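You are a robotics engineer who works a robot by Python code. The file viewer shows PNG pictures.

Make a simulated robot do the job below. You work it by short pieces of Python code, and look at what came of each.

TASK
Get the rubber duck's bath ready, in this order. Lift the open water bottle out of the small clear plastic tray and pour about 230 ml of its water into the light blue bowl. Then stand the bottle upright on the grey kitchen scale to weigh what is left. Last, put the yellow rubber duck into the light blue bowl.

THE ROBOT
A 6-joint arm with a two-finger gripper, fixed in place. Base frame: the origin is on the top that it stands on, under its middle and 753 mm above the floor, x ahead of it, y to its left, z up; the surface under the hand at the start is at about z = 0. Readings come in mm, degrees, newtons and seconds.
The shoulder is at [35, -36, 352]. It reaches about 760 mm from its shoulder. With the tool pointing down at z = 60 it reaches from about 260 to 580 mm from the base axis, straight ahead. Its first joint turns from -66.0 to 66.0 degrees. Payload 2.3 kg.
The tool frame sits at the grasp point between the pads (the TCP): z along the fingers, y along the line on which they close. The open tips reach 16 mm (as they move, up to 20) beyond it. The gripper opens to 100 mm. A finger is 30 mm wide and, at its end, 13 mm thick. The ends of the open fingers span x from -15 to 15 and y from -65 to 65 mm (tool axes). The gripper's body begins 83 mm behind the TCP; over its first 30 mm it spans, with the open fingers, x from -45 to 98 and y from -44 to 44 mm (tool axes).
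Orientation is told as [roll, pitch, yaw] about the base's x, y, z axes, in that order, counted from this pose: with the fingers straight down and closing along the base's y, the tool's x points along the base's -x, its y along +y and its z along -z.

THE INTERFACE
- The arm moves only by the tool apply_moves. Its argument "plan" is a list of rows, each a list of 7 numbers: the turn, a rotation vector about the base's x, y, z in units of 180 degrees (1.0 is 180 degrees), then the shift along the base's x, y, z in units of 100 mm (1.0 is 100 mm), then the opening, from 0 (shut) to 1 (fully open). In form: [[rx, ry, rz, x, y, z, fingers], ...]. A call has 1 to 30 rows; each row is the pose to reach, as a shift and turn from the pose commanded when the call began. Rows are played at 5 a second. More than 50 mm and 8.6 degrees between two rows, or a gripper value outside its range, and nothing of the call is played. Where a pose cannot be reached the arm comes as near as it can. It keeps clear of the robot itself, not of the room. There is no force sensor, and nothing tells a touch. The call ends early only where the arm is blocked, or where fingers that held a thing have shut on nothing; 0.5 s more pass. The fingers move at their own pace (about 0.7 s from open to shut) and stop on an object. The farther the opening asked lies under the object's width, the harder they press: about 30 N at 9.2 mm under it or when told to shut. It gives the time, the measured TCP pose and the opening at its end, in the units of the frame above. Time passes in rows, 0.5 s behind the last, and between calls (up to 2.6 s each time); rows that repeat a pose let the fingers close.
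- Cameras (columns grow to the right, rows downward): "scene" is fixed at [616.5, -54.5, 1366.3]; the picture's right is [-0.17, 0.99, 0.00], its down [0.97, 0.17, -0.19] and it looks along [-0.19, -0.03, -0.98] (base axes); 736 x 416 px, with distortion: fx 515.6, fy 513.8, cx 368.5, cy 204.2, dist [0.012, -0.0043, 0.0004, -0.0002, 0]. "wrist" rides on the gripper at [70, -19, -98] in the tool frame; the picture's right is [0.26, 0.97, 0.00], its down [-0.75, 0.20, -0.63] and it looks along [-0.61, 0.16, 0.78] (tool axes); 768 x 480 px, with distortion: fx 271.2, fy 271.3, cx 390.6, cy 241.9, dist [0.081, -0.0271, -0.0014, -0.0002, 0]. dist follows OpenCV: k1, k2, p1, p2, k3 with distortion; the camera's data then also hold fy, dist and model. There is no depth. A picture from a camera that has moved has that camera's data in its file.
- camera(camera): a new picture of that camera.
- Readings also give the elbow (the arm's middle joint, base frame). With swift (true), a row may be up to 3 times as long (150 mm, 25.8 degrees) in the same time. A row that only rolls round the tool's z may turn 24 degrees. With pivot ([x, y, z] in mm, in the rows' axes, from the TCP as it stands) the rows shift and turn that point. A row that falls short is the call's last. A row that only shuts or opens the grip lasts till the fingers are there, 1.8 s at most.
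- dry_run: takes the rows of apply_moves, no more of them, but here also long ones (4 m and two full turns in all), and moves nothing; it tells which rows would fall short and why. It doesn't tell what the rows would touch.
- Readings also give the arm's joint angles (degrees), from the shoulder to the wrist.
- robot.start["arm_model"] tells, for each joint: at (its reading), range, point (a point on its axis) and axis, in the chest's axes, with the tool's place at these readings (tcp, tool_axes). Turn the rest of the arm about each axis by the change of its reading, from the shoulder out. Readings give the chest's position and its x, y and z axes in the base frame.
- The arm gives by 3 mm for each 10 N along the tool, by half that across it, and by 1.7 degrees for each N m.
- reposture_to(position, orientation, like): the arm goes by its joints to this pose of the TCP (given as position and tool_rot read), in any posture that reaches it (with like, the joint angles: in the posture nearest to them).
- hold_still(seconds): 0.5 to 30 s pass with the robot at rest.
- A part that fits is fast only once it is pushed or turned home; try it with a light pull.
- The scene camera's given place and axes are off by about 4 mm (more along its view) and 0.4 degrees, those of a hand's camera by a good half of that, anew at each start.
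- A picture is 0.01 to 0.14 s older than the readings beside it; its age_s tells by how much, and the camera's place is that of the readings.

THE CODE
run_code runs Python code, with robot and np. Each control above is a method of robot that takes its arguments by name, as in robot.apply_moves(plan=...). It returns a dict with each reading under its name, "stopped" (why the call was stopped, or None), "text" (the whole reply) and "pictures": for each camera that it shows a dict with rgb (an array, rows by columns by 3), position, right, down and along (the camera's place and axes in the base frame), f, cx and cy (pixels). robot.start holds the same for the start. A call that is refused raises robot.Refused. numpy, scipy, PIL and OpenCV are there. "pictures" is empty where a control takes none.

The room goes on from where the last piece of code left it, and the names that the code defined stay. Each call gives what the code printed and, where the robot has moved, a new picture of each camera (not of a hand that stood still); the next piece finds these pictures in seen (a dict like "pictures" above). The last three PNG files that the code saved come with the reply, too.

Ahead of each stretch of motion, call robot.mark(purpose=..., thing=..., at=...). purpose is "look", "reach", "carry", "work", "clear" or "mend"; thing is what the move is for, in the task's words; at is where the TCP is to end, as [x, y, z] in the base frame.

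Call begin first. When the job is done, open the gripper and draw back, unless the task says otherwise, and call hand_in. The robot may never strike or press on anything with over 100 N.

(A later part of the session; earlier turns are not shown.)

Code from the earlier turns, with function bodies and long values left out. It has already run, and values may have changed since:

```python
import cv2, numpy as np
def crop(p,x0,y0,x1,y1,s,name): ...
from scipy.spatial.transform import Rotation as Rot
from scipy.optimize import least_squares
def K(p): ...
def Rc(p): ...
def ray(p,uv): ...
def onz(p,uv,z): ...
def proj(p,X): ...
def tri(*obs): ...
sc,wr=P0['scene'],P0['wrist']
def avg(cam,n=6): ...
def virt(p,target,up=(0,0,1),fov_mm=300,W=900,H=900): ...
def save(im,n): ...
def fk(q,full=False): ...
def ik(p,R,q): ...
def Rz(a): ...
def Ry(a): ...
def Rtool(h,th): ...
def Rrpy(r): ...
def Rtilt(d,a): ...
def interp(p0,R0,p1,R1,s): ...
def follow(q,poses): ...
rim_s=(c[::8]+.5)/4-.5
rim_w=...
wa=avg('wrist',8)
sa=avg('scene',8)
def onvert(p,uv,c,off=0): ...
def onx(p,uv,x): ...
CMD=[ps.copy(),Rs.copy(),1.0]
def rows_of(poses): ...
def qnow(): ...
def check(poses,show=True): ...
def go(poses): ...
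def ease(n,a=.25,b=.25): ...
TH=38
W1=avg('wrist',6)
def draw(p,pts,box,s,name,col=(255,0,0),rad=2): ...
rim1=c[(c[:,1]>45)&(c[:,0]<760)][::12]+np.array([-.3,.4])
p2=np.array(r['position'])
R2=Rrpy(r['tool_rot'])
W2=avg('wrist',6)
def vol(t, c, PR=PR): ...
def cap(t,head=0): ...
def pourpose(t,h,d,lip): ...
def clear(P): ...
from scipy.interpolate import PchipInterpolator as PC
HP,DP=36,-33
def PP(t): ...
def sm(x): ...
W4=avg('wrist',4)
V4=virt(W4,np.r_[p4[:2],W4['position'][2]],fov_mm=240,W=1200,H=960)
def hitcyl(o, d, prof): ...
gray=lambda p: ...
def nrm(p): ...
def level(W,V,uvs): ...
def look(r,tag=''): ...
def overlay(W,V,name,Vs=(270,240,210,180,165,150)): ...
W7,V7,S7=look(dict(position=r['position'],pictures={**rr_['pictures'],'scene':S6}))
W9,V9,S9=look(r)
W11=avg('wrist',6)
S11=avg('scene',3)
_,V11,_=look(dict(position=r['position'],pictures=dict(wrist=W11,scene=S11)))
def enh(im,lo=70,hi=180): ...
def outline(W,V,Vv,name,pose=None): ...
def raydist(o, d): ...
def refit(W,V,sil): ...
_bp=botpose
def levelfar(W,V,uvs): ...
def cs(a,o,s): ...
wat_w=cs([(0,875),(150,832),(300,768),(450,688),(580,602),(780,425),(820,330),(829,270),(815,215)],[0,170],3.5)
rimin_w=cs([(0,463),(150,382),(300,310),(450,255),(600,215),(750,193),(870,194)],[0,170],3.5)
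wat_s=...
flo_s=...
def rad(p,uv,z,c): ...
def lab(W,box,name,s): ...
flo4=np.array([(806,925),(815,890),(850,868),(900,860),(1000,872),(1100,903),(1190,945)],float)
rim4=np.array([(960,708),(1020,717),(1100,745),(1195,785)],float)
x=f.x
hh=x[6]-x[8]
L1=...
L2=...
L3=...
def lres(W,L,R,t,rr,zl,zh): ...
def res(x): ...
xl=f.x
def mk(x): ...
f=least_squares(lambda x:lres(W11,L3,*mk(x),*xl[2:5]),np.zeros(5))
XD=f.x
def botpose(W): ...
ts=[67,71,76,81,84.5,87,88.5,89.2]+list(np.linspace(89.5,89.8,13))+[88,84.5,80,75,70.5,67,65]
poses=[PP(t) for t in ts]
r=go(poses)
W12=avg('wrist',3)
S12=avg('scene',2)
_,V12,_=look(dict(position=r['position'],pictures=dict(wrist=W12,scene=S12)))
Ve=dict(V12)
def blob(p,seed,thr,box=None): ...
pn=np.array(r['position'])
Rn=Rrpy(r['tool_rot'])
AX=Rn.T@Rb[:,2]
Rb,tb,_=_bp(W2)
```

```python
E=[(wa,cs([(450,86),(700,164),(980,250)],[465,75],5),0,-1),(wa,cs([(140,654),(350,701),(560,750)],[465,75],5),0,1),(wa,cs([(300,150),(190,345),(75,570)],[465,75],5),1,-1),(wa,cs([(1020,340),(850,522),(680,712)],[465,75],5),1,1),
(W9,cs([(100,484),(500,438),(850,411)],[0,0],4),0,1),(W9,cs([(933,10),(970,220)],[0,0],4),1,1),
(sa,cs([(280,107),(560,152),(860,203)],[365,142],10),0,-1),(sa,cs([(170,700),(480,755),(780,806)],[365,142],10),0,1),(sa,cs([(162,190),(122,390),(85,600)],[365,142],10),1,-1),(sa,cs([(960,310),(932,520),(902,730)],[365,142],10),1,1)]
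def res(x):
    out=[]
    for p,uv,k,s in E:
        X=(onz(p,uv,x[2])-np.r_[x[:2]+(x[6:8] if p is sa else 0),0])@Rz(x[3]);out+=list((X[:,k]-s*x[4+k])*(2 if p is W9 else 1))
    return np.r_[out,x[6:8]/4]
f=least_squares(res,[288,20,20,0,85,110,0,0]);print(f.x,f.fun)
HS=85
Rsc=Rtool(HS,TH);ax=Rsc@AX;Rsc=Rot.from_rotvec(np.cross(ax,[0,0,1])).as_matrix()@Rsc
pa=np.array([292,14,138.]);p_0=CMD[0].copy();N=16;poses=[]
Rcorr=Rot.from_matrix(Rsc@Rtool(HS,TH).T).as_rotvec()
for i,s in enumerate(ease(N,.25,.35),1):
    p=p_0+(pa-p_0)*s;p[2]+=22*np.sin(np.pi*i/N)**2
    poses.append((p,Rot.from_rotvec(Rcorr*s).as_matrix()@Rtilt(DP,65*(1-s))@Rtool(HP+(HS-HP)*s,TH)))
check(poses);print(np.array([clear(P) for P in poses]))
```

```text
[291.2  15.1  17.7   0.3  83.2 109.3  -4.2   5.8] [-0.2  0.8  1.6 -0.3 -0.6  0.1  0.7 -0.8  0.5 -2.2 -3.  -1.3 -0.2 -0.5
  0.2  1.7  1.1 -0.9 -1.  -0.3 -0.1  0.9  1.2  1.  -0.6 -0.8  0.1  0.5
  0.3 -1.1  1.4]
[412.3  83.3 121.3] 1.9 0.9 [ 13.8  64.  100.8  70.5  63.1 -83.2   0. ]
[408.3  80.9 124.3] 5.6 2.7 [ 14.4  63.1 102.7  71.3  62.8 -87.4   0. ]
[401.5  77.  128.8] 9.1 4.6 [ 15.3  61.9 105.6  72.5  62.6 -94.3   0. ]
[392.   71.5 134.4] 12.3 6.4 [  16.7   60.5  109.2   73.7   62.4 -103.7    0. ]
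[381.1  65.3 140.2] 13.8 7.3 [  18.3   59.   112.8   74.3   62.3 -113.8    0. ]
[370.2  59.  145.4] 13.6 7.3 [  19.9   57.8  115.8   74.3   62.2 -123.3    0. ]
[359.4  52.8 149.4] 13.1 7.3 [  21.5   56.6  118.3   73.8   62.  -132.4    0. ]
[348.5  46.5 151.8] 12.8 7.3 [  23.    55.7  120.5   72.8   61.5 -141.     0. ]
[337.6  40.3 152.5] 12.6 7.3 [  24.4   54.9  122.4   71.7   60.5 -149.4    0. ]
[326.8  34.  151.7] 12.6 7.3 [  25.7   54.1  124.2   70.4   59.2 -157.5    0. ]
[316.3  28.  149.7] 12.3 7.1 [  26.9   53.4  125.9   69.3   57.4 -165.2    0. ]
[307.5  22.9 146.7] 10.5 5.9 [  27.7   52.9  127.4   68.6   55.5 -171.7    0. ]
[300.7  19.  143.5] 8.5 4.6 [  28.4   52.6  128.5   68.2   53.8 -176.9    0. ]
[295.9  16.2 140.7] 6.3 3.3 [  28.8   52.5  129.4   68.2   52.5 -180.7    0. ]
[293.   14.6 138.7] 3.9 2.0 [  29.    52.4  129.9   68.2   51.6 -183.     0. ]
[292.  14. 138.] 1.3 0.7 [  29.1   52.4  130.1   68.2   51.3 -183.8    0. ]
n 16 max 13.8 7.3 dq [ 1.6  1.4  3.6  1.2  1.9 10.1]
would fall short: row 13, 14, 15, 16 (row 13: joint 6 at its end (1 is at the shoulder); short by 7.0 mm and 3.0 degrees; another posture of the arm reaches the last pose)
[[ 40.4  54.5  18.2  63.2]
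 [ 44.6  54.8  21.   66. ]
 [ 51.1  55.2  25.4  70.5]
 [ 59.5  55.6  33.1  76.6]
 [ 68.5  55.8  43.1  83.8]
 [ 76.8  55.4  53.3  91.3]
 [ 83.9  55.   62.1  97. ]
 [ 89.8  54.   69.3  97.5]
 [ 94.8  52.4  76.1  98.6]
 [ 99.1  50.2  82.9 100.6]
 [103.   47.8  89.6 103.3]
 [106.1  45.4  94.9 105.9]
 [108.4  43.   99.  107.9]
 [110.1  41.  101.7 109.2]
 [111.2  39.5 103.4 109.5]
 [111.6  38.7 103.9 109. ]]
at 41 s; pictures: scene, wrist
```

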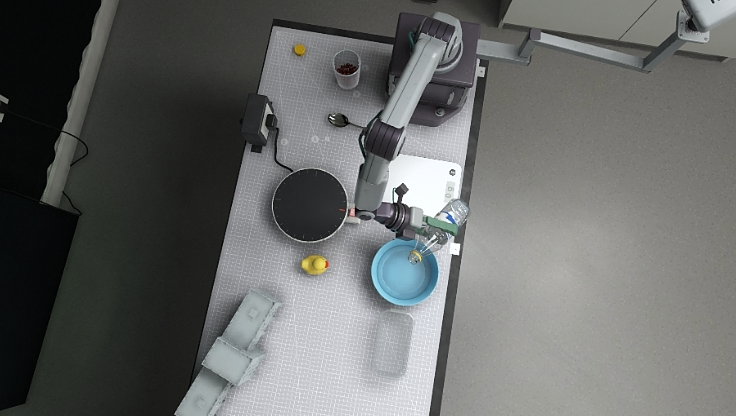

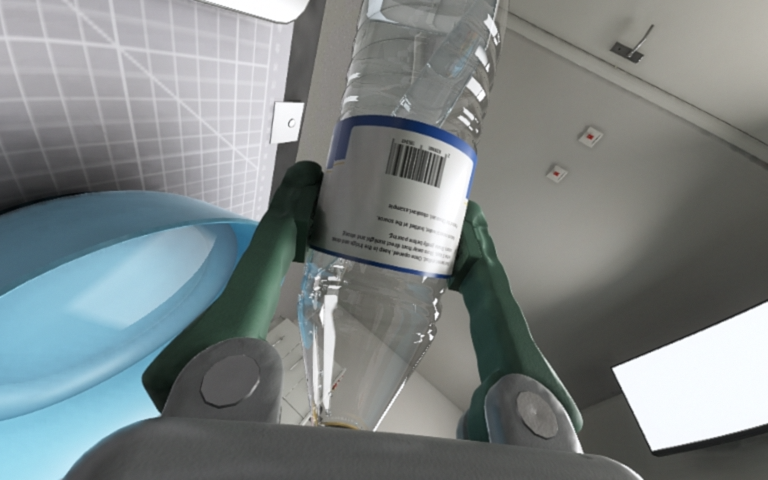

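```python
for xx in (292,305):
  for h in (95,105,112,120,130):
    R=Rtool(h,TH);p=np.array([xx,14,117.]);u=Rz(h)@[1,0,0]
    q=ik(p,R,[29,52,130,68,51,-180])[0];q2=ik(p-70*u+[0,0,25],R,q)[0]
    print(xx,h,q,fk(q,True)[2][4],'back',q2)
crop(sa,292,245,338,285,20,'a.png');crop(wa,350,238,410,288,16,'b.png')
```

```text
292 95 [  26.5   57.2  121.8   57.8   52.5 -179. ] [ 306.7 -153.2  248.1] back [  35.5   54.2  113.1   43.4   60.8 -168.9]
292 105 [  23.8   58.   115.8   47.8   56.  -174.2] [ 335.5 -148.1  248.1] back [  31.4   56.4  104.7   36.3   66.6 -165.9]
292 112 [  21.8   58.8  111.8   41.7   58.8 -172. ] [ 354.9 -141.6  248.1] back [  28.4   58.1   99.    32.1   70.7 -164.8]
292 120 [  19.3   59.7  107.4   35.5   62.2 -170.5] [ 376.  -131.3  248.1] back [  25.    60.1   92.7   27.8   75.4 -164.3]
292 130 [  16.    60.9  102.4   28.8   66.3 -169.9] [ 399.9 -114.6  248.1] back [  20.7   62.6   85.3   23.    81.  -164.8]
305 95 [  25.6   57.6  118.9   57.1   53.8 -176.3] [ 319.7 -153.2  248.1] back [  34.4   54.9  110.2   43.5   62.2 -167. ]
305 105 [  23.    58.6  112.7   47.3   57.7 -171.9] [ 348.5 -148.1  248.1] back [  30.5   57.3  101.4   36.5   68.3 -164.1]
305 112 [  21.1   59.4  108.5   41.3   60.7 -169.9] [ 367.9 -141.6  248.1] back [  27.6   59.2   95.5   32.3   72.6 -163.1]
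305 120 [  18.7   60.5  103.9   35.3   64.2 -168.7] [ 389.  -131.3  248.1] back [  24.4   61.4   88.9   28.1   77.5 -162.8]
305 130 [  15.5   61.9   98.7   28.6   68.6 -168.4] [ 412.9 -114.6  248.1] back [  20.2   64.2   81.    23.2   83.4 -163.4]
at 41 s; pictures: a.png, b.png
```

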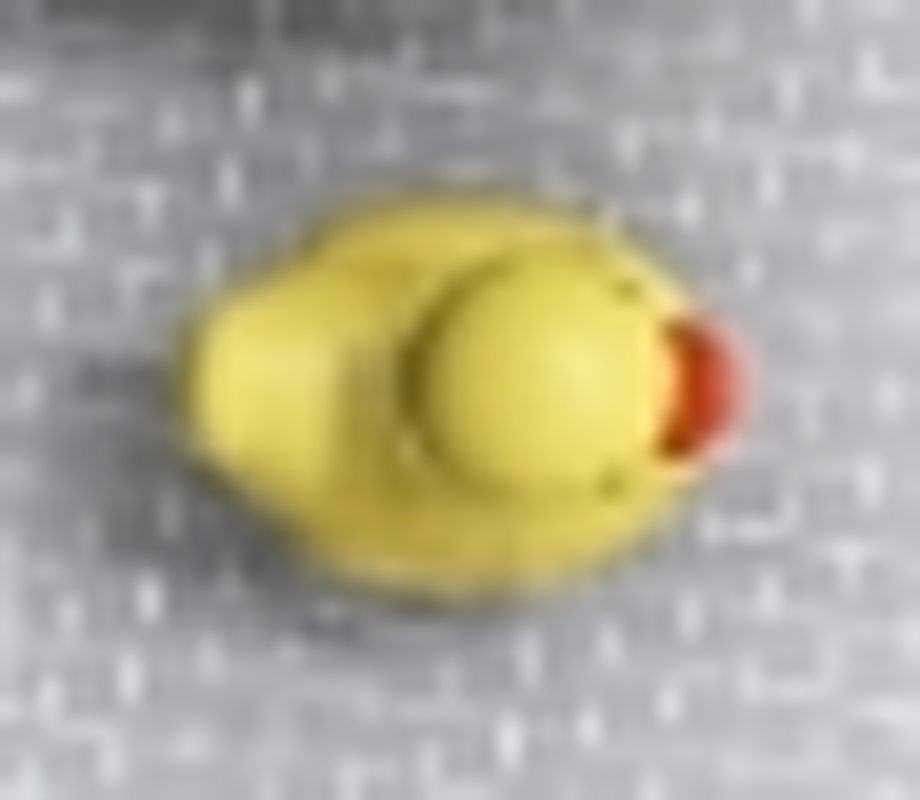

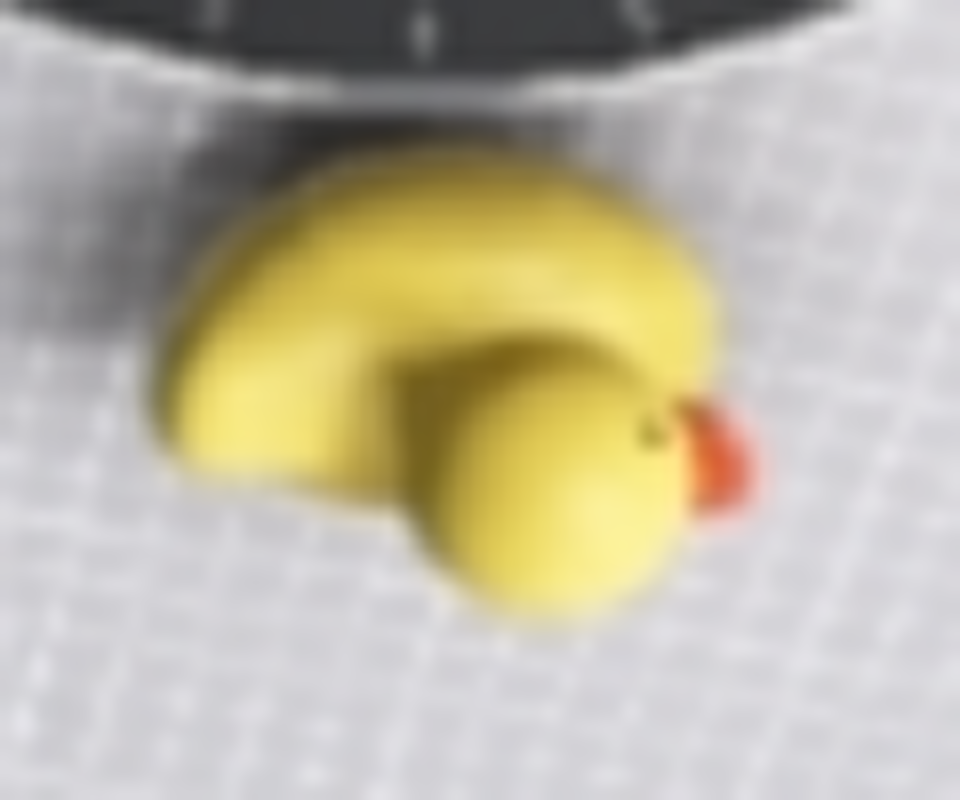

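```python
HS=115
Rsc=Rtool(HS,TH);AX=Rtool(0,TH).T@np.r_[np.radians([.4,-.6]),1];ax=Rsc@AX;Rsc=Rot.from_rotvec(np.cross(ax,[0,0,1])).as_matrix()@Rsc
psc=np.array([308,2,117.]);p_0=CMD[0].copy();N=20;poses=[]
Rcorr=Rot.from_matrix(Rsc@Rtool(HS,TH).T).as_rotvec()
ZP=PC([0,3,9,13,18,21,23,25],[p_0[2],128,150,150,133,122.5,118.8,117])
for i,s in enumerate(np.r_[ease(N,.2,.3),np.ones(5)],1):
    p=p_0+(psc-p_0)*s;p[2]=ZP(i)
    poses.append((p,Rot.from_rotvec(Rcorr*s).as_matrix()@Rtilt(DP,65*(1-s))@Rtool(HP+(HS-HP)*s,TH)))
check(poses);print(np.array([clear(P) for P in poses]).T)
```

```text
[412.8  83.4 122.6] 2.6 0.9 [ 13.8  63.9 100.6  70.3  63.4 -82.8   0. ]
[410.2  81.3 125.2] 4.2 2.6 [ 14.4  63.6 101.6  70.8  63.8 -86.3   0. ]
[405.8  77.9 128. ] 6.3 4.3 [ 15.4  63.5 102.8  71.3  64.7 -92.1   0. ]
[399.6  73.1 131.7] 8.6 6.0 [ 16.7  63.5 104.1  71.4  66.  -99.6   0. ]
[392.6  67.6 136.3] 10.1 6.8 [  18.1   63.4  105.2   70.7   67.7 -107.4    0. ]
[385.5  62.2 141.2] 10.2 6.8 [  19.4   63.2  105.8   69.3   69.2 -114.5    0. ]
[378.5  56.7 145.6] 9.9 6.8 [  20.5   63.1  106.    67.3   70.7 -121.     0. ]
[371.4  51.2 148.8] 9.5 6.8 [  21.4   62.9  105.8   64.9   71.9 -127.     0. ]
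[364.4  45.8 150. ] 9.0 6.8 [  22.2   63.   105.3   62.2   72.8 -132.7    0. ]
[357.3  40.3 150. ] 8.9 6.8 [  22.8   63.   104.7   59.3   73.4 -138.1    0. ]
[350.3  34.8 150. ] 8.9 6.8 [  23.2   62.7  104.2   56.2   73.7 -143.1    0. ]
[343.2  29.3 150. ] 8.9 6.8 [  23.4   62.1  103.8   53.    73.6 -147.8    0. ]
[336.2  23.9 150. ] 8.9 6.8 [  23.4   61.2  103.7   49.8   73.1 -152.2    0. ]
[329.1  18.4 148.8] 9.0 6.8 [  23.3   60.3  103.9   46.5   72.1 -156.5    0. ]
[322.7  13.4 145.7] 8.7 6.3 [  23.    59.4  104.2   43.6   70.6 -160.3    0. ]
[317.4   9.3 141.5] 7.9 5.1 [  22.7   58.9  104.6   41.2   68.9 -163.3    0. ]
[313.3   6.1 137. ] 6.9 4.0 [  22.3   58.5  105.    39.4   67.2 -165.7    0. ]
[310.3   3.8 133. ] 5.4 2.8 [  22.1   58.4  105.4   38.2   65.9 -167.3    0. ]
[308.6   2.5 129.3] 4.3 1.7 [  21.9   58.5  105.5   37.5   64.9 -168.4    0. ]
[308.    2.  125.5] 3.8 0.6 [  21.8   59.   105.4   37.3   64.3 -168.9    0. ]
[308.    2.  122.5] 3.0 0.0 [  21.8   59.5  105.2   37.4   64.1 -169.1    0. ]
[308.    2.  120.4] 2.1 0.0 [  21.8   59.9  105.    37.5   63.9 -169.2    0. ]
[308.    2.  118.8] 1.6 0.0 [  21.8   60.2  104.9   37.5   63.8 -169.3    0. ]
[308.    2.  117.7] 1.1 0.0 [  21.8   60.4  104.8   37.6   63.7 -169.4    0. ]
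[308.   2. 117.] 0.7 0.0 [  21.8   60.5  104.7   37.6   63.6 -169.5    0. ]
n 25 max 10.2 6.8 dq [1.4 1.  1.3 3.3 1.7 7.8]
every row is in reach
[[ 41.4  44.5  48.4  53.5  59.7  65.9  71.3  75.4  78.2  80.5  83.   85.5
   87.7  89.7  91.3  92.8  94.2  95.3  96.1  96.3  96.2  96.2  96.2  96.2
   96.2]
 [ 56.   56.5  56.2  56.   56.4  56.8  57.2  56.8  54.9  52.5  50.5  49.2
   48.4  46.9  44.1  40.5  36.8  33.4  29.9  26.2  23.2  21.1  19.5  18.4
   17.7]
 [ 19.   20.8  23.2  27.8  35.1  42.6  49.4  53.8  57.8  61.9  66.6  71.9
   77.8  83.3  87.4  86.5  84.9  83.5  82.   80.4  79.1  78.3  77.7  77.3
   77. ]
 [ 64.5  66.7  69.3  73.1  78.6  85.1  84.1  82.5  80.9  80.1  81.3  84.3
   89.1  94.3  98.2 100.4 101.3 101.4  99.4  96.2  93.2  91.   89.5  88.4
   87.7]]
at 41 s; pictures: scene, wrist
```

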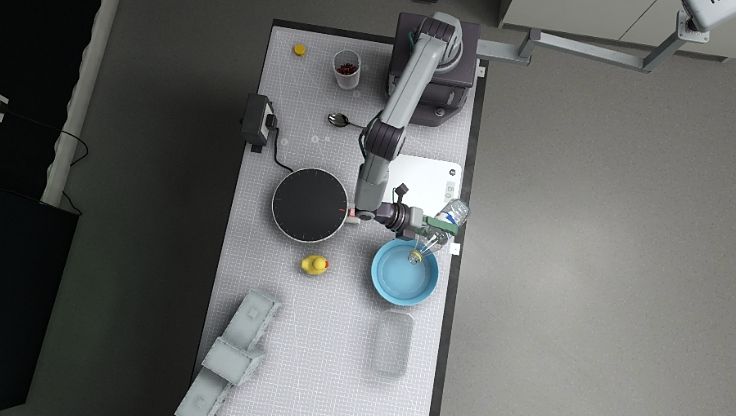

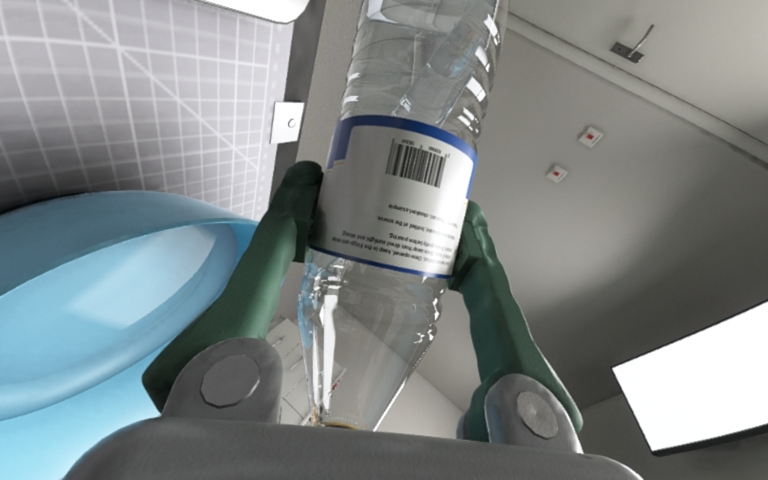

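```python
robot.mark(purpose='carry',thing='bottle onto the grey kitchen scale',at=psc.tolist())
r=go(poses);W13=avg('wrist',3);S13=avg('scene',3);pn=np.array(r['position'])
Rb,tb,e=_bp(W13);print('axis',np.degrees(Rb[:2,2]),'tcp in bottle',Rb.T@(pn-tb))
V13=virt(W13,np.r_[pn[:2],W13['position'][2]],fov_mm=220,W=800,H=1100);save(V13,'a.png');crop(S13,365,142,475,232,10,'b.png')
```

```text
clock: 46.6
position: [308.9, 0.7, 117.3]
tool_rot: [-1.1, -52.2, 115.8]
grip_width: 61.6
joint angles: [21.9, 60.4, 0.0, 105.0, 37.7, 63.3, -169.6]
elbow: [296.2, -118.8, 476.8]
joints allow a turn about the tool's z of: [340.0, 0.0]
chest position: [-1.0, 0.5, 351.8]
chest axes: [[1.0, 0.0, 0.0], [0.0, 1.0, 0.0], [0.0, 0.0, 1.0]]
stopped None err [ 0.9 -1.3  0.3] [-0.15, -0.15, -0.07]
axis [0.  0.1] tcp in bottle [  0.5   0.  103.4]
at 47 s; pictures: scene, wrist, a.png, b.png
```

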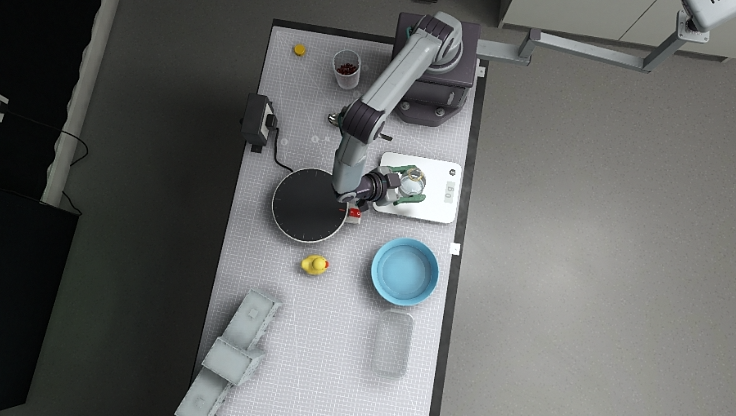

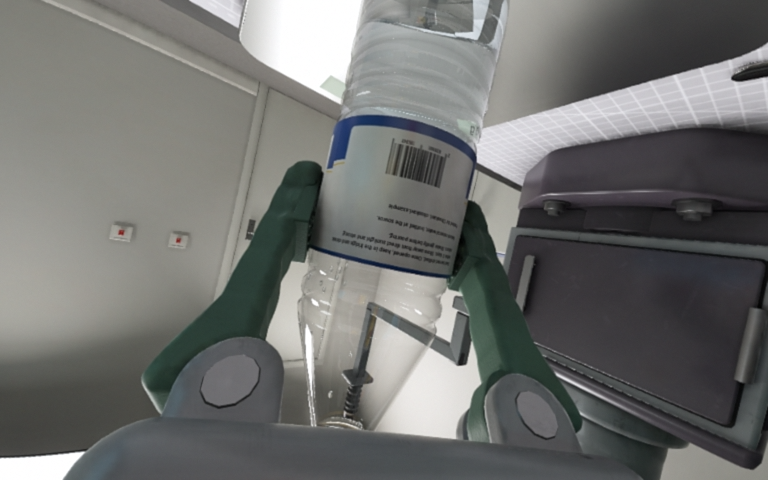

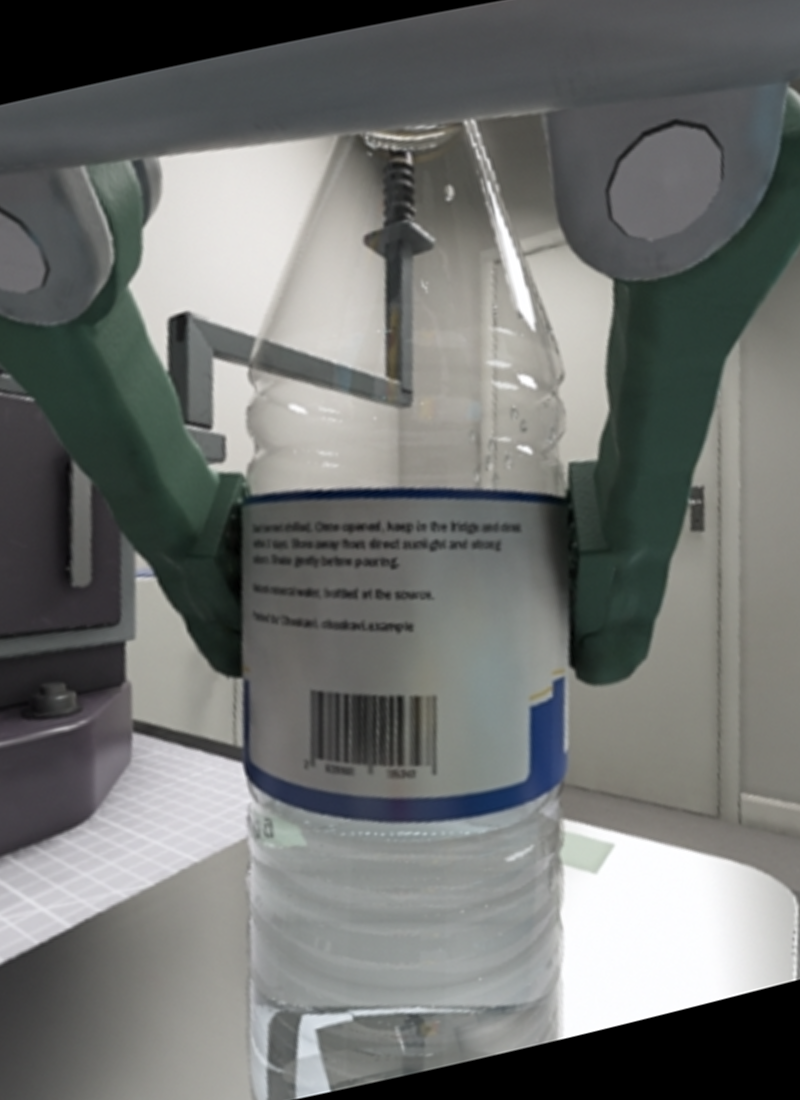

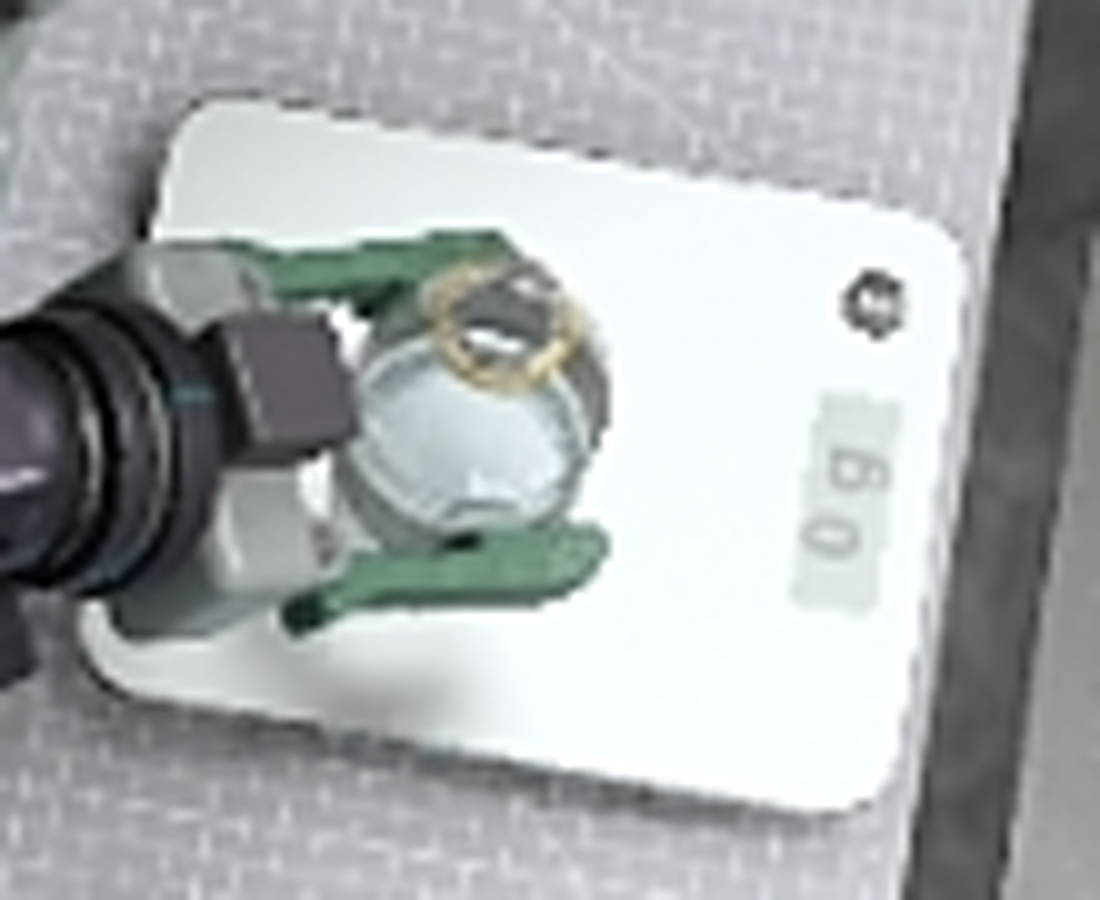

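```python
psc=psc-[0,0,2.2]
robot.mark(purpose='carry',thing='bottle onto the grey kitchen scale',at=psc.tolist())
r=go([(psc+[0,0,1.1],Rsc),(psc,Rsc)]);S14=avg('scene',3);crop(S14,365,142,475,232,10,'b.png')
```

```text
clock: 47.1
position: [308.8, 1.5, 115.1]
tool_rot: [-1.1, -52.2, 115.8]
grip_width: 61.6
joint angles: [21.8, 60.6, 0.0, 104.9, 37.7, 63.2, -169.7]
elbow: [298.3, -120.7, 476.9]
joints allow a turn about the tool's z of: [340.0, 0.0]
chest position: [-1.0, 0.5, 351.8]
chest axes: [[1.0, 0.0, 0.0], [0.0, 1.0, 0.0], [0.0, 0.0, 1.0]]
stopped None err [ 0.8 -0.5  0.3] [-0.15, -0.15, -0.07]
at 47 s; pictures: scene, wrist, b.png
```

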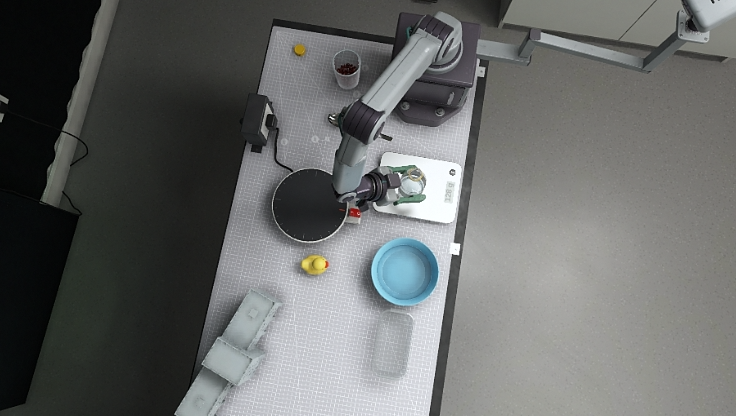

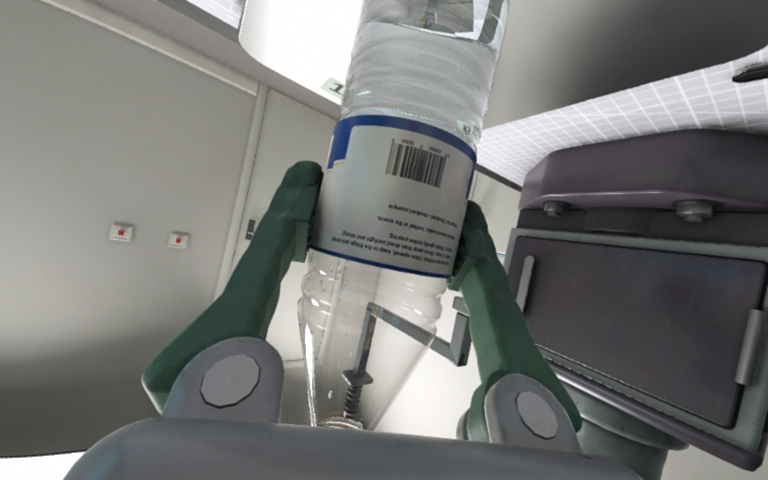

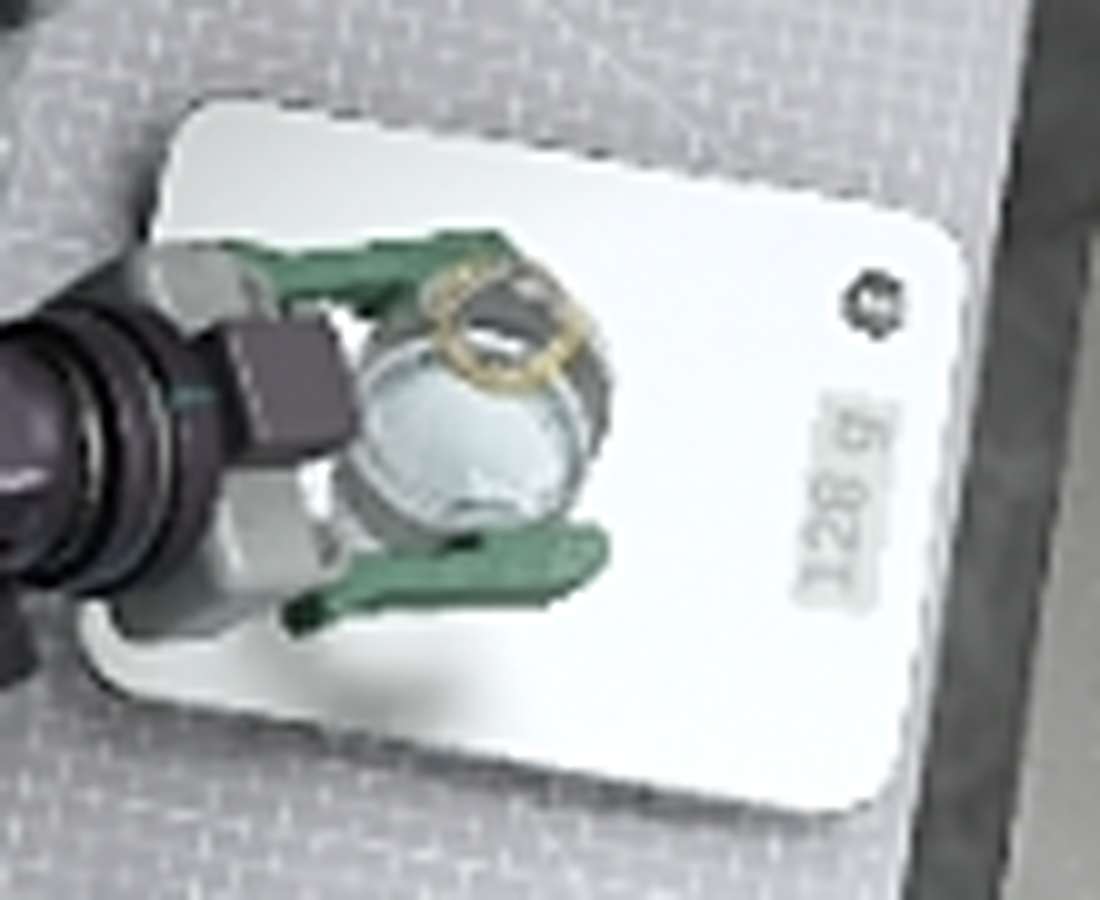

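```python
us=Rz(HS)@[1,0,0];pb=psc-72*us+[0,0,14]
poses=[(psc,Rsc,1.0)]+[(psc+(pb-psc)*s,Rsc,1.0) for s in ease(4,.4,.3)]
print(robot.dry_run(plan=rows_of(poses))['text'])
robot.mark(purpose='clear',thing='bottle on the grey kitchen scale',at=pb.tolist())
r=go(poses);W15=avg('wrist',4);S15=avg('scene',3);crop(S15,365,142,475,232,10,'b.png')
V15=virt(W15,np.r_[308.5,1.5,W15['position'][2]],fov_mm=280,W=700,H=1400);save(V15,'a.png');print(W15['position'],V15['f'])
```

```text
every row is in reach
clock: 49.0
position: [338.7, -63.4, 129.1]
tool_rot: [-0.9, -52.2, 115.7]
grip_width: 99.6
joint angles: [28.0, 63.3, 0.0, 89.0, 29.9, 75.5, -163.8]
elbow: [292.5, -154.2, 463.8]
joints allow a turn about the tool's z of: [330.0, 0.0]
chest position: [-1.0, 0.5, 351.8]
chest axes: [[1.0, 0.0, 0.0], [0.0, 1.0, 0.0], [0.0, 0.0, 1.0]]
stopped None err [ 0.3 -0.1  0.3] [-0.2, -0.04, -0.01]
[ 406.8 -165.7  133. ] 969.7774229172383
at 49 s; pictures: scene, wrist, b.png, a.png
```

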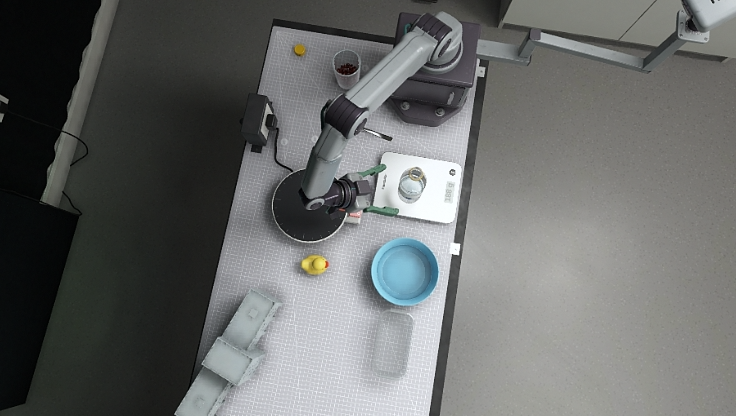

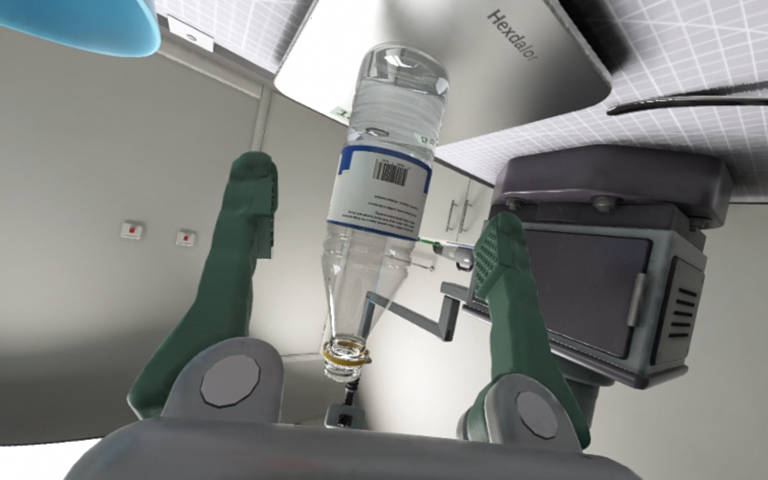

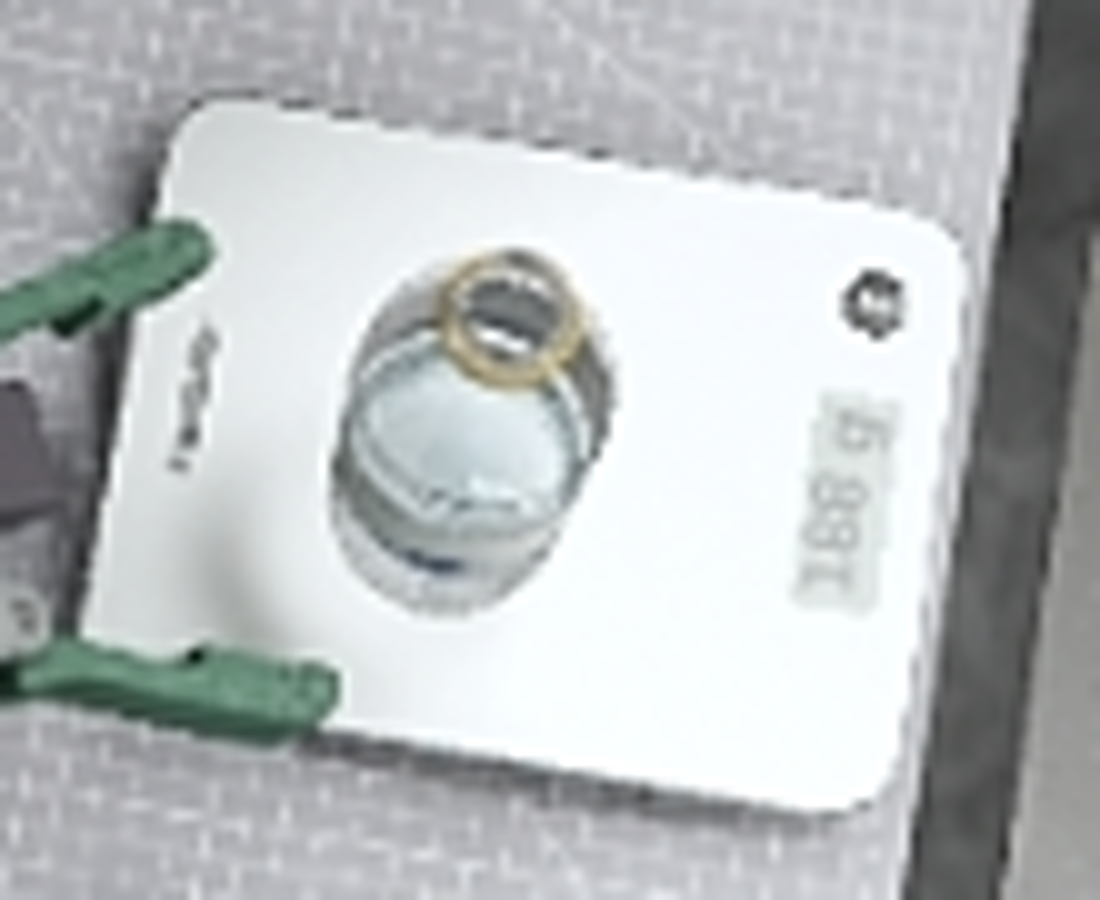

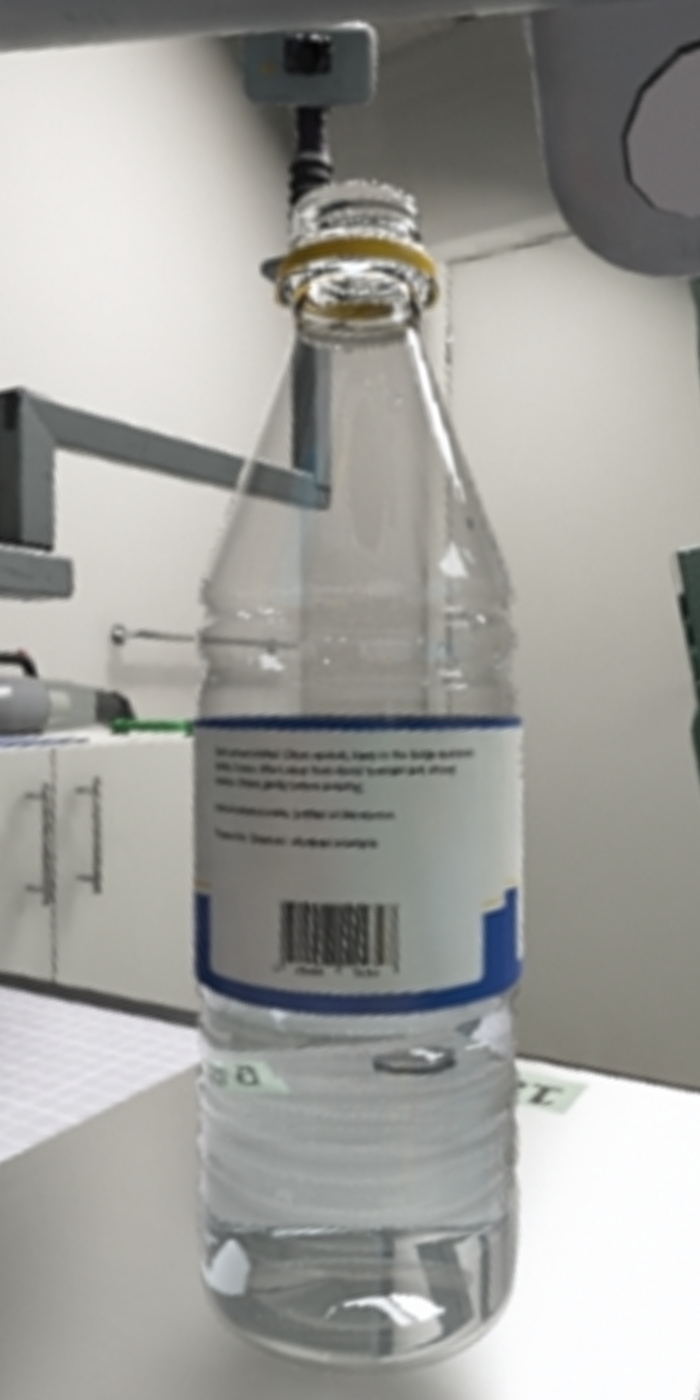

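```python
ds=lambda *a:cs(a,[292,245],20);dw=lambda *a:cs(a,[350,238],16)
print('head',tri((sa,ds(540,372)),(wa,dw(552,482))))
print('eye',tri((sa,ds(628,288)),(wa,dw(652,430))))
for n,uv,z in (('near side',ds(460,197),18),('far side',ds(450,600),18),('tail',ds(180,380),35),('beak',ds(745,390),38),('eye1',ds(628,288),48),('eye2',ds(612,484),48)):print(n,onz(sa,uv,z))
print('turntable edge',onz(sa,[[312,242.6],[318,241.8],[305,242.2]],42),onz(wa,[dw(430,103)],42))
HD,TD=101,100;Rd=Rtool(HD,TD);pd=np.array([537,-207,26.])
pdp=pd-Rd[:,2]*78
p_0,R_0=CMD[0].copy(),CMD[1].copy();N=12;poses=[]
for s in ease(N,.25,.35):
    p,R=interp(p_0,R_0,pdp,Rd,s);p[2]+=14*np.sin(np.pi*s);poses.append((p,R,1-.32*sm((s-.2)/.7)))
check(poses)
```

```text
head (array([ 536. , -200.5,   42.5]), [array([-0.9,  0.1]), array([ 1.2, -0.1])])
eye (array([ 523.6, -191.5,   43.6]), [array([-0.9,  0.1]), array([ 1.3, -0.1])])
near side [ 513.1 -215.7   18. ]
far side [ 564.8 -206.9   18. ]
tail [ 543.7 -244.6   35. ]
beak [ 532.8 -172.5   38. ]
eye1 [ 523.2 -188.8   48. ]
eye2 [ 548.  -186.1   48. ]
turntable edge [[ 486.2 -225.1   42. ]
 [ 481.5 -210.2   42. ]
 [ 488.2 -243.1   42. ]] [[ 484.7 -229.4   42. ]]
[342.3 -65.8 129.2] 4.7 1.3 [  27.8   63.    88.4   29.6   75.2 -162.9    0. ]
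[354.  -73.6 130.2] 14.1 3.8 [  27.4   61.9   87.1   28.6   73.6 -160.4    0. ]
[373.4 -86.5 131.6] 23.4 6.3 [  26.7   60.4   84.7   26.6   70.9 -156.2    0. ]
[ 396.8 -102.1  132.3] 28.0 7.6 [  25.5   59.2   81.7   23.6   67.5 -150.9    0. ]
[ 420.1 -117.6  131.5] 28.0 7.6 [  24.2   58.8   78.5   19.9   64.  -145.4    0. ]
[ 443.4 -133.1  128.8] 28.2 7.6 [  22.8   59.3   75.    15.3   60.4 -139.4    0. ]
[ 466.8 -148.7  124.2] 28.4 7.6 [  21.2   60.6   71.1    9.9   56.9 -132.9    0. ]
[ 490.  -164.1  117.9] 28.6 7.6 [  19.7   62.7   66.8    3.4   53.9 -125.8    0. ]
[ 509.4 -177.1  111.6] 24.2 6.3 [  18.3   65.3   62.4   -2.8   52.  -119.3    0. ]
[ 523.3 -186.3  106.8] 17.4 4.5 [  17.4   67.5   58.8   -7.5   51.1 -114.6    0. ]
[ 531.6 -191.9  103.8] 10.4 2.7 [  16.8   69.1   56.3  -10.5   50.9 -111.7    0. ]
[ 534.4 -193.7  102.8] 3.5 0.9 [  16.6   69.6   55.4  -11.4   50.9 -110.7    0. ]
n 12 max 28.6 7.6 dq [1.6 2.5 4.4 6.5 3.6 7.1]
every row is in reach
at 49 s; pictures: scene, wrist
```

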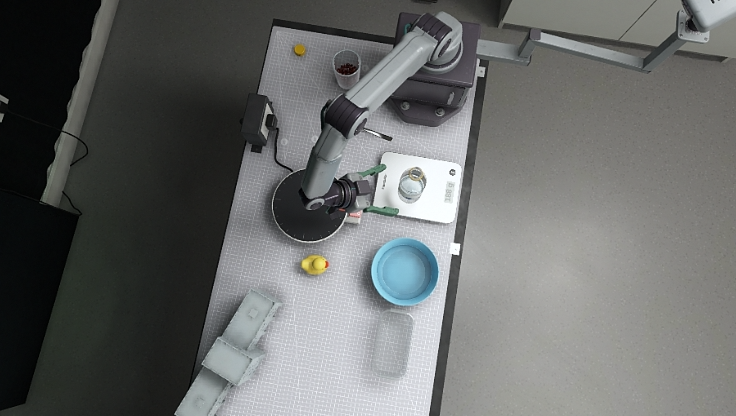

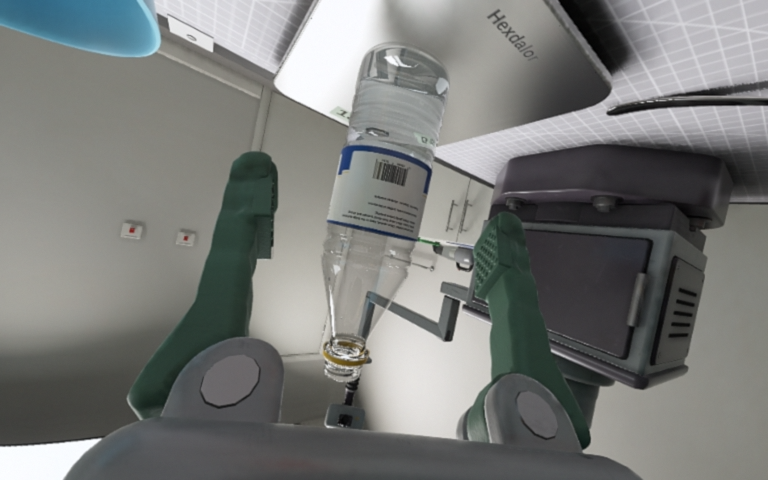

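```python
robot.mark(purpose='reach',thing='yellow rubber duck',at=pd.tolist())
r=go(poses);W16=avg('wrist',4);S16=avg('scene',2);p16=np.array(r['position']);R16=Rrpy(r['tool_rot'])
V16=virt(W16,[537,-208,35],fov_mm=200,W=1000,H=1000);save(V16,'a.png');print(W16['position'])
```

```text
clock: 51.8
position: [535.9, -193.2, 104.2]
tool_rot: [0.2, 10.0, 101.0]
grip_width: 67.5
joint angles: [16.7, 69.7, 0.0, 55.1, -11.3, 51.3, -110.9]
elbow: [323.8, -94.8, 429.1]
joints allow a turn about the tool's z of: [280.0, -60.0]
chest position: [-1.0, 0.5, 351.8]
chest axes: [[1.0, 0.0, 0.0], [0.0, 1.0, 0.0], [0.0, 0.0, 1.0]]
stopped None err [1.5 0.5 1.4] [-0.04, 0.19, -0.03]
[ 563.7 -242.1  213.2]
at 52 s; pictures: scene, wrist, a.png
```

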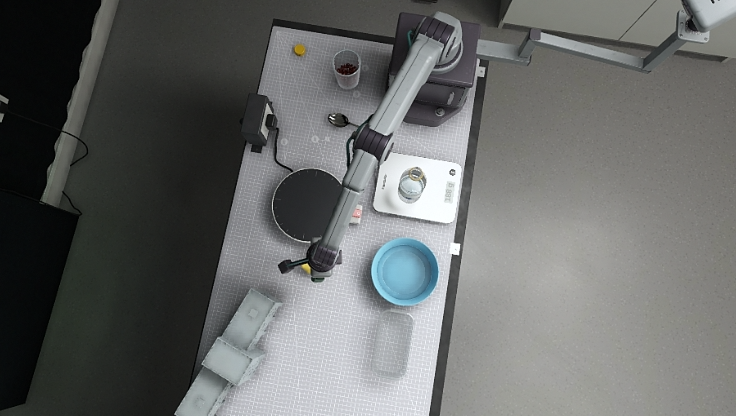

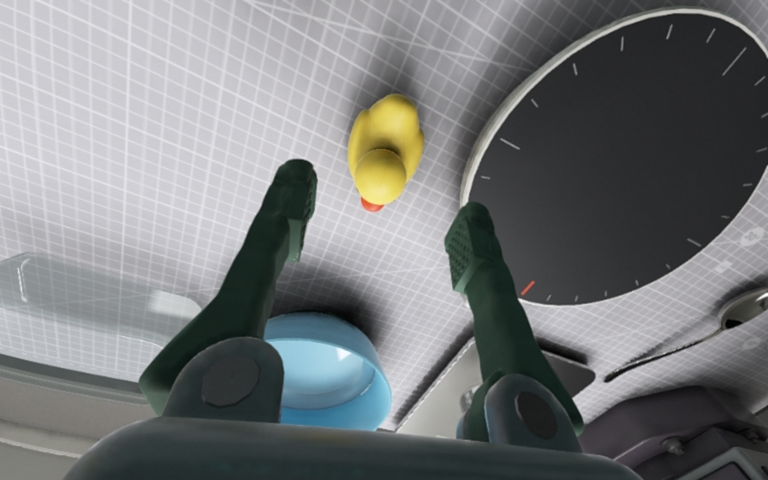

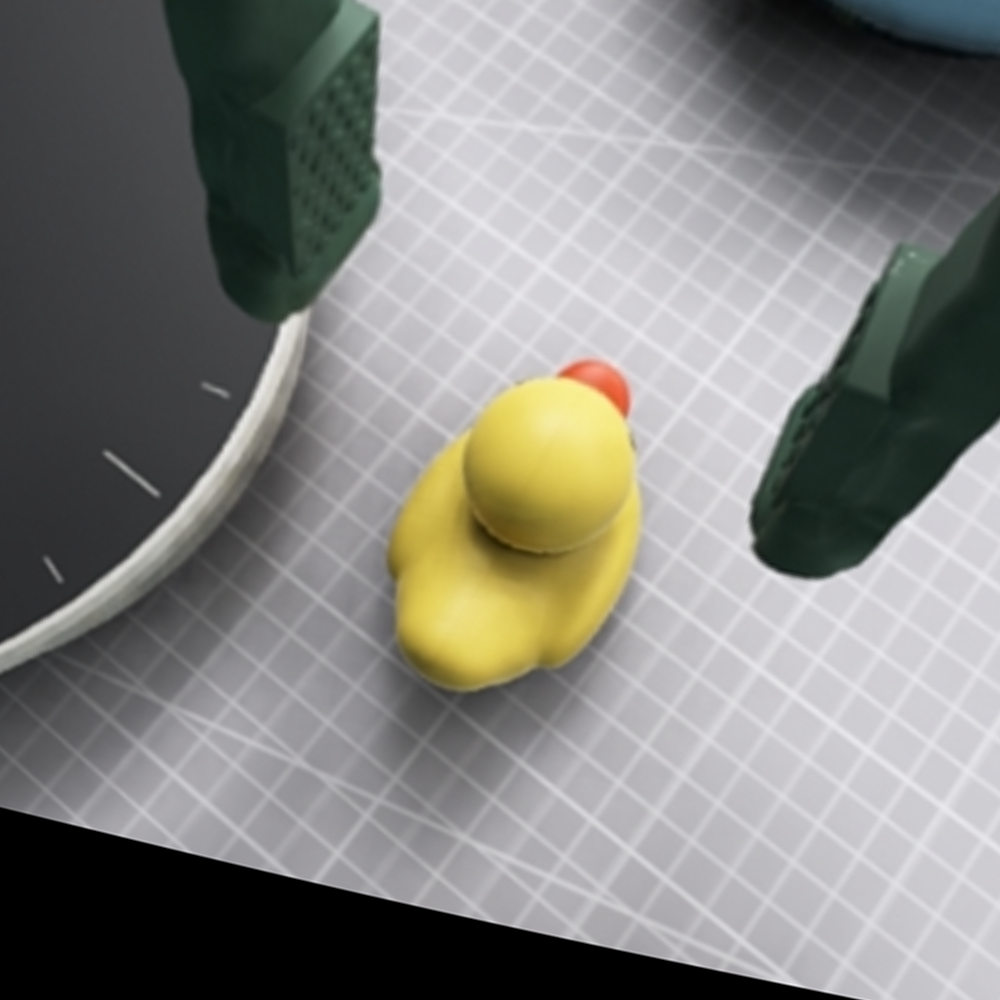

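```python
hd,e=tri((V16,[550,464]),(wa,dw(552,482)));print('head',hd,e,'dia',172/V16['f']*np.linalg.norm(hd-V16['position']))
a,b=onz(V16,[396,520],18),onz(V16,[606,612],18);print('sides',a,b,(a+b)/2,np.linalg.norm(a-b))
t_,k_=onz(V16,[450,688],35),onz(V16,[604,363],38);print('tail,beak',t_,k_,np.degrees(np.arctan2(*(k_-t_)[1::-1])))
tt=onz(V16,[[287,340],[262,415],[215,490],[150,555],[70,612]],42);print(tt,'across',(tt-(a+b)/2)@Rd[:,1],'along',(tt-(a+b)/2)@Rd[:,0])
```

```text
head [ 540.9 -199.4   38.9] [array([-7.6,  9.4]), array([1.2, 0.5])] dia 33.9275194040655
sides [ 519.4 -222.3   18. ] [ 567.3 -210.2   18. ] [ 543.4 -216.2   18. ] 49.45805538350951
tail,beak [ 552.2 -242.9   35. ] [ 536.4 -172.8   38. ] 102.71057127686696
[[ 484.  -209.7   42. ]
 [ 490.6 -224.6   42. ]
 [ 493.6 -241.6   42. ]
 [ 492.5 -258.6   42. ]
 [ 488.1 -275.7   42. ]] across [57.  53.4 53.7 58.  65.6] along [-13.3   2.4  19.4  35.6  51.3]
at 52 s; pictures: none, as the robot has not moved
```

```python
pd=np.array([541.8,-210,25.5]);p_0=CMD[0].copy();poses=[]
for s in ease(7,.3,.5):
    p=pd-Rd[:,2]*78*(1-s)+(p_0-(pd-Rd[:,2]*78))*(1-sm(s/.45));poses.append((p,Rd,.61))
print(robot.dry_run(plan=rows_of(poses))['text'])
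robot.mark(purpose='reach',thing='yellow rubber duck',at=pd.tolist())
r=go(poses);crop(r['pictures']['wrist'],240,60,560,330,3.5,'a.png')
```

```text
every row is in reach
clock: 53.4
position: [542.0, -212.1, 25.2]
tool_rot: [0.2, 10.0, 101.0]
grip_width: 60.9
joint angles: [18.1, 85.3, 0.0, 38.7, -11.1, 51.8, -112.5]
elbow: [330.0, -106.0, 350.1]
joints allow a turn about the tool's z of: [280.0, -60.0]
chest position: [-1.0, 0.5, 351.8]
chest axes: [[1.0, 0.0, 0.0], [0.0, 1.0, 0.0], [0.0, 0.0, 1.0]]
stopped None err [ 0.2 -2.1 -0.3] [-0.04, 0.19, -0.03]
Traceback (most recent call last):
  File "code36", line 6, in <module>
    r=go(poses);crop(r['pictures']['wrist'],240,60,560,330,3.5,'a.png')
                     ~~~~~~~~~~~~~^^^^^^^^^
KeyError: 'wrist'
at 53 s; pictures: scene, wrist
```

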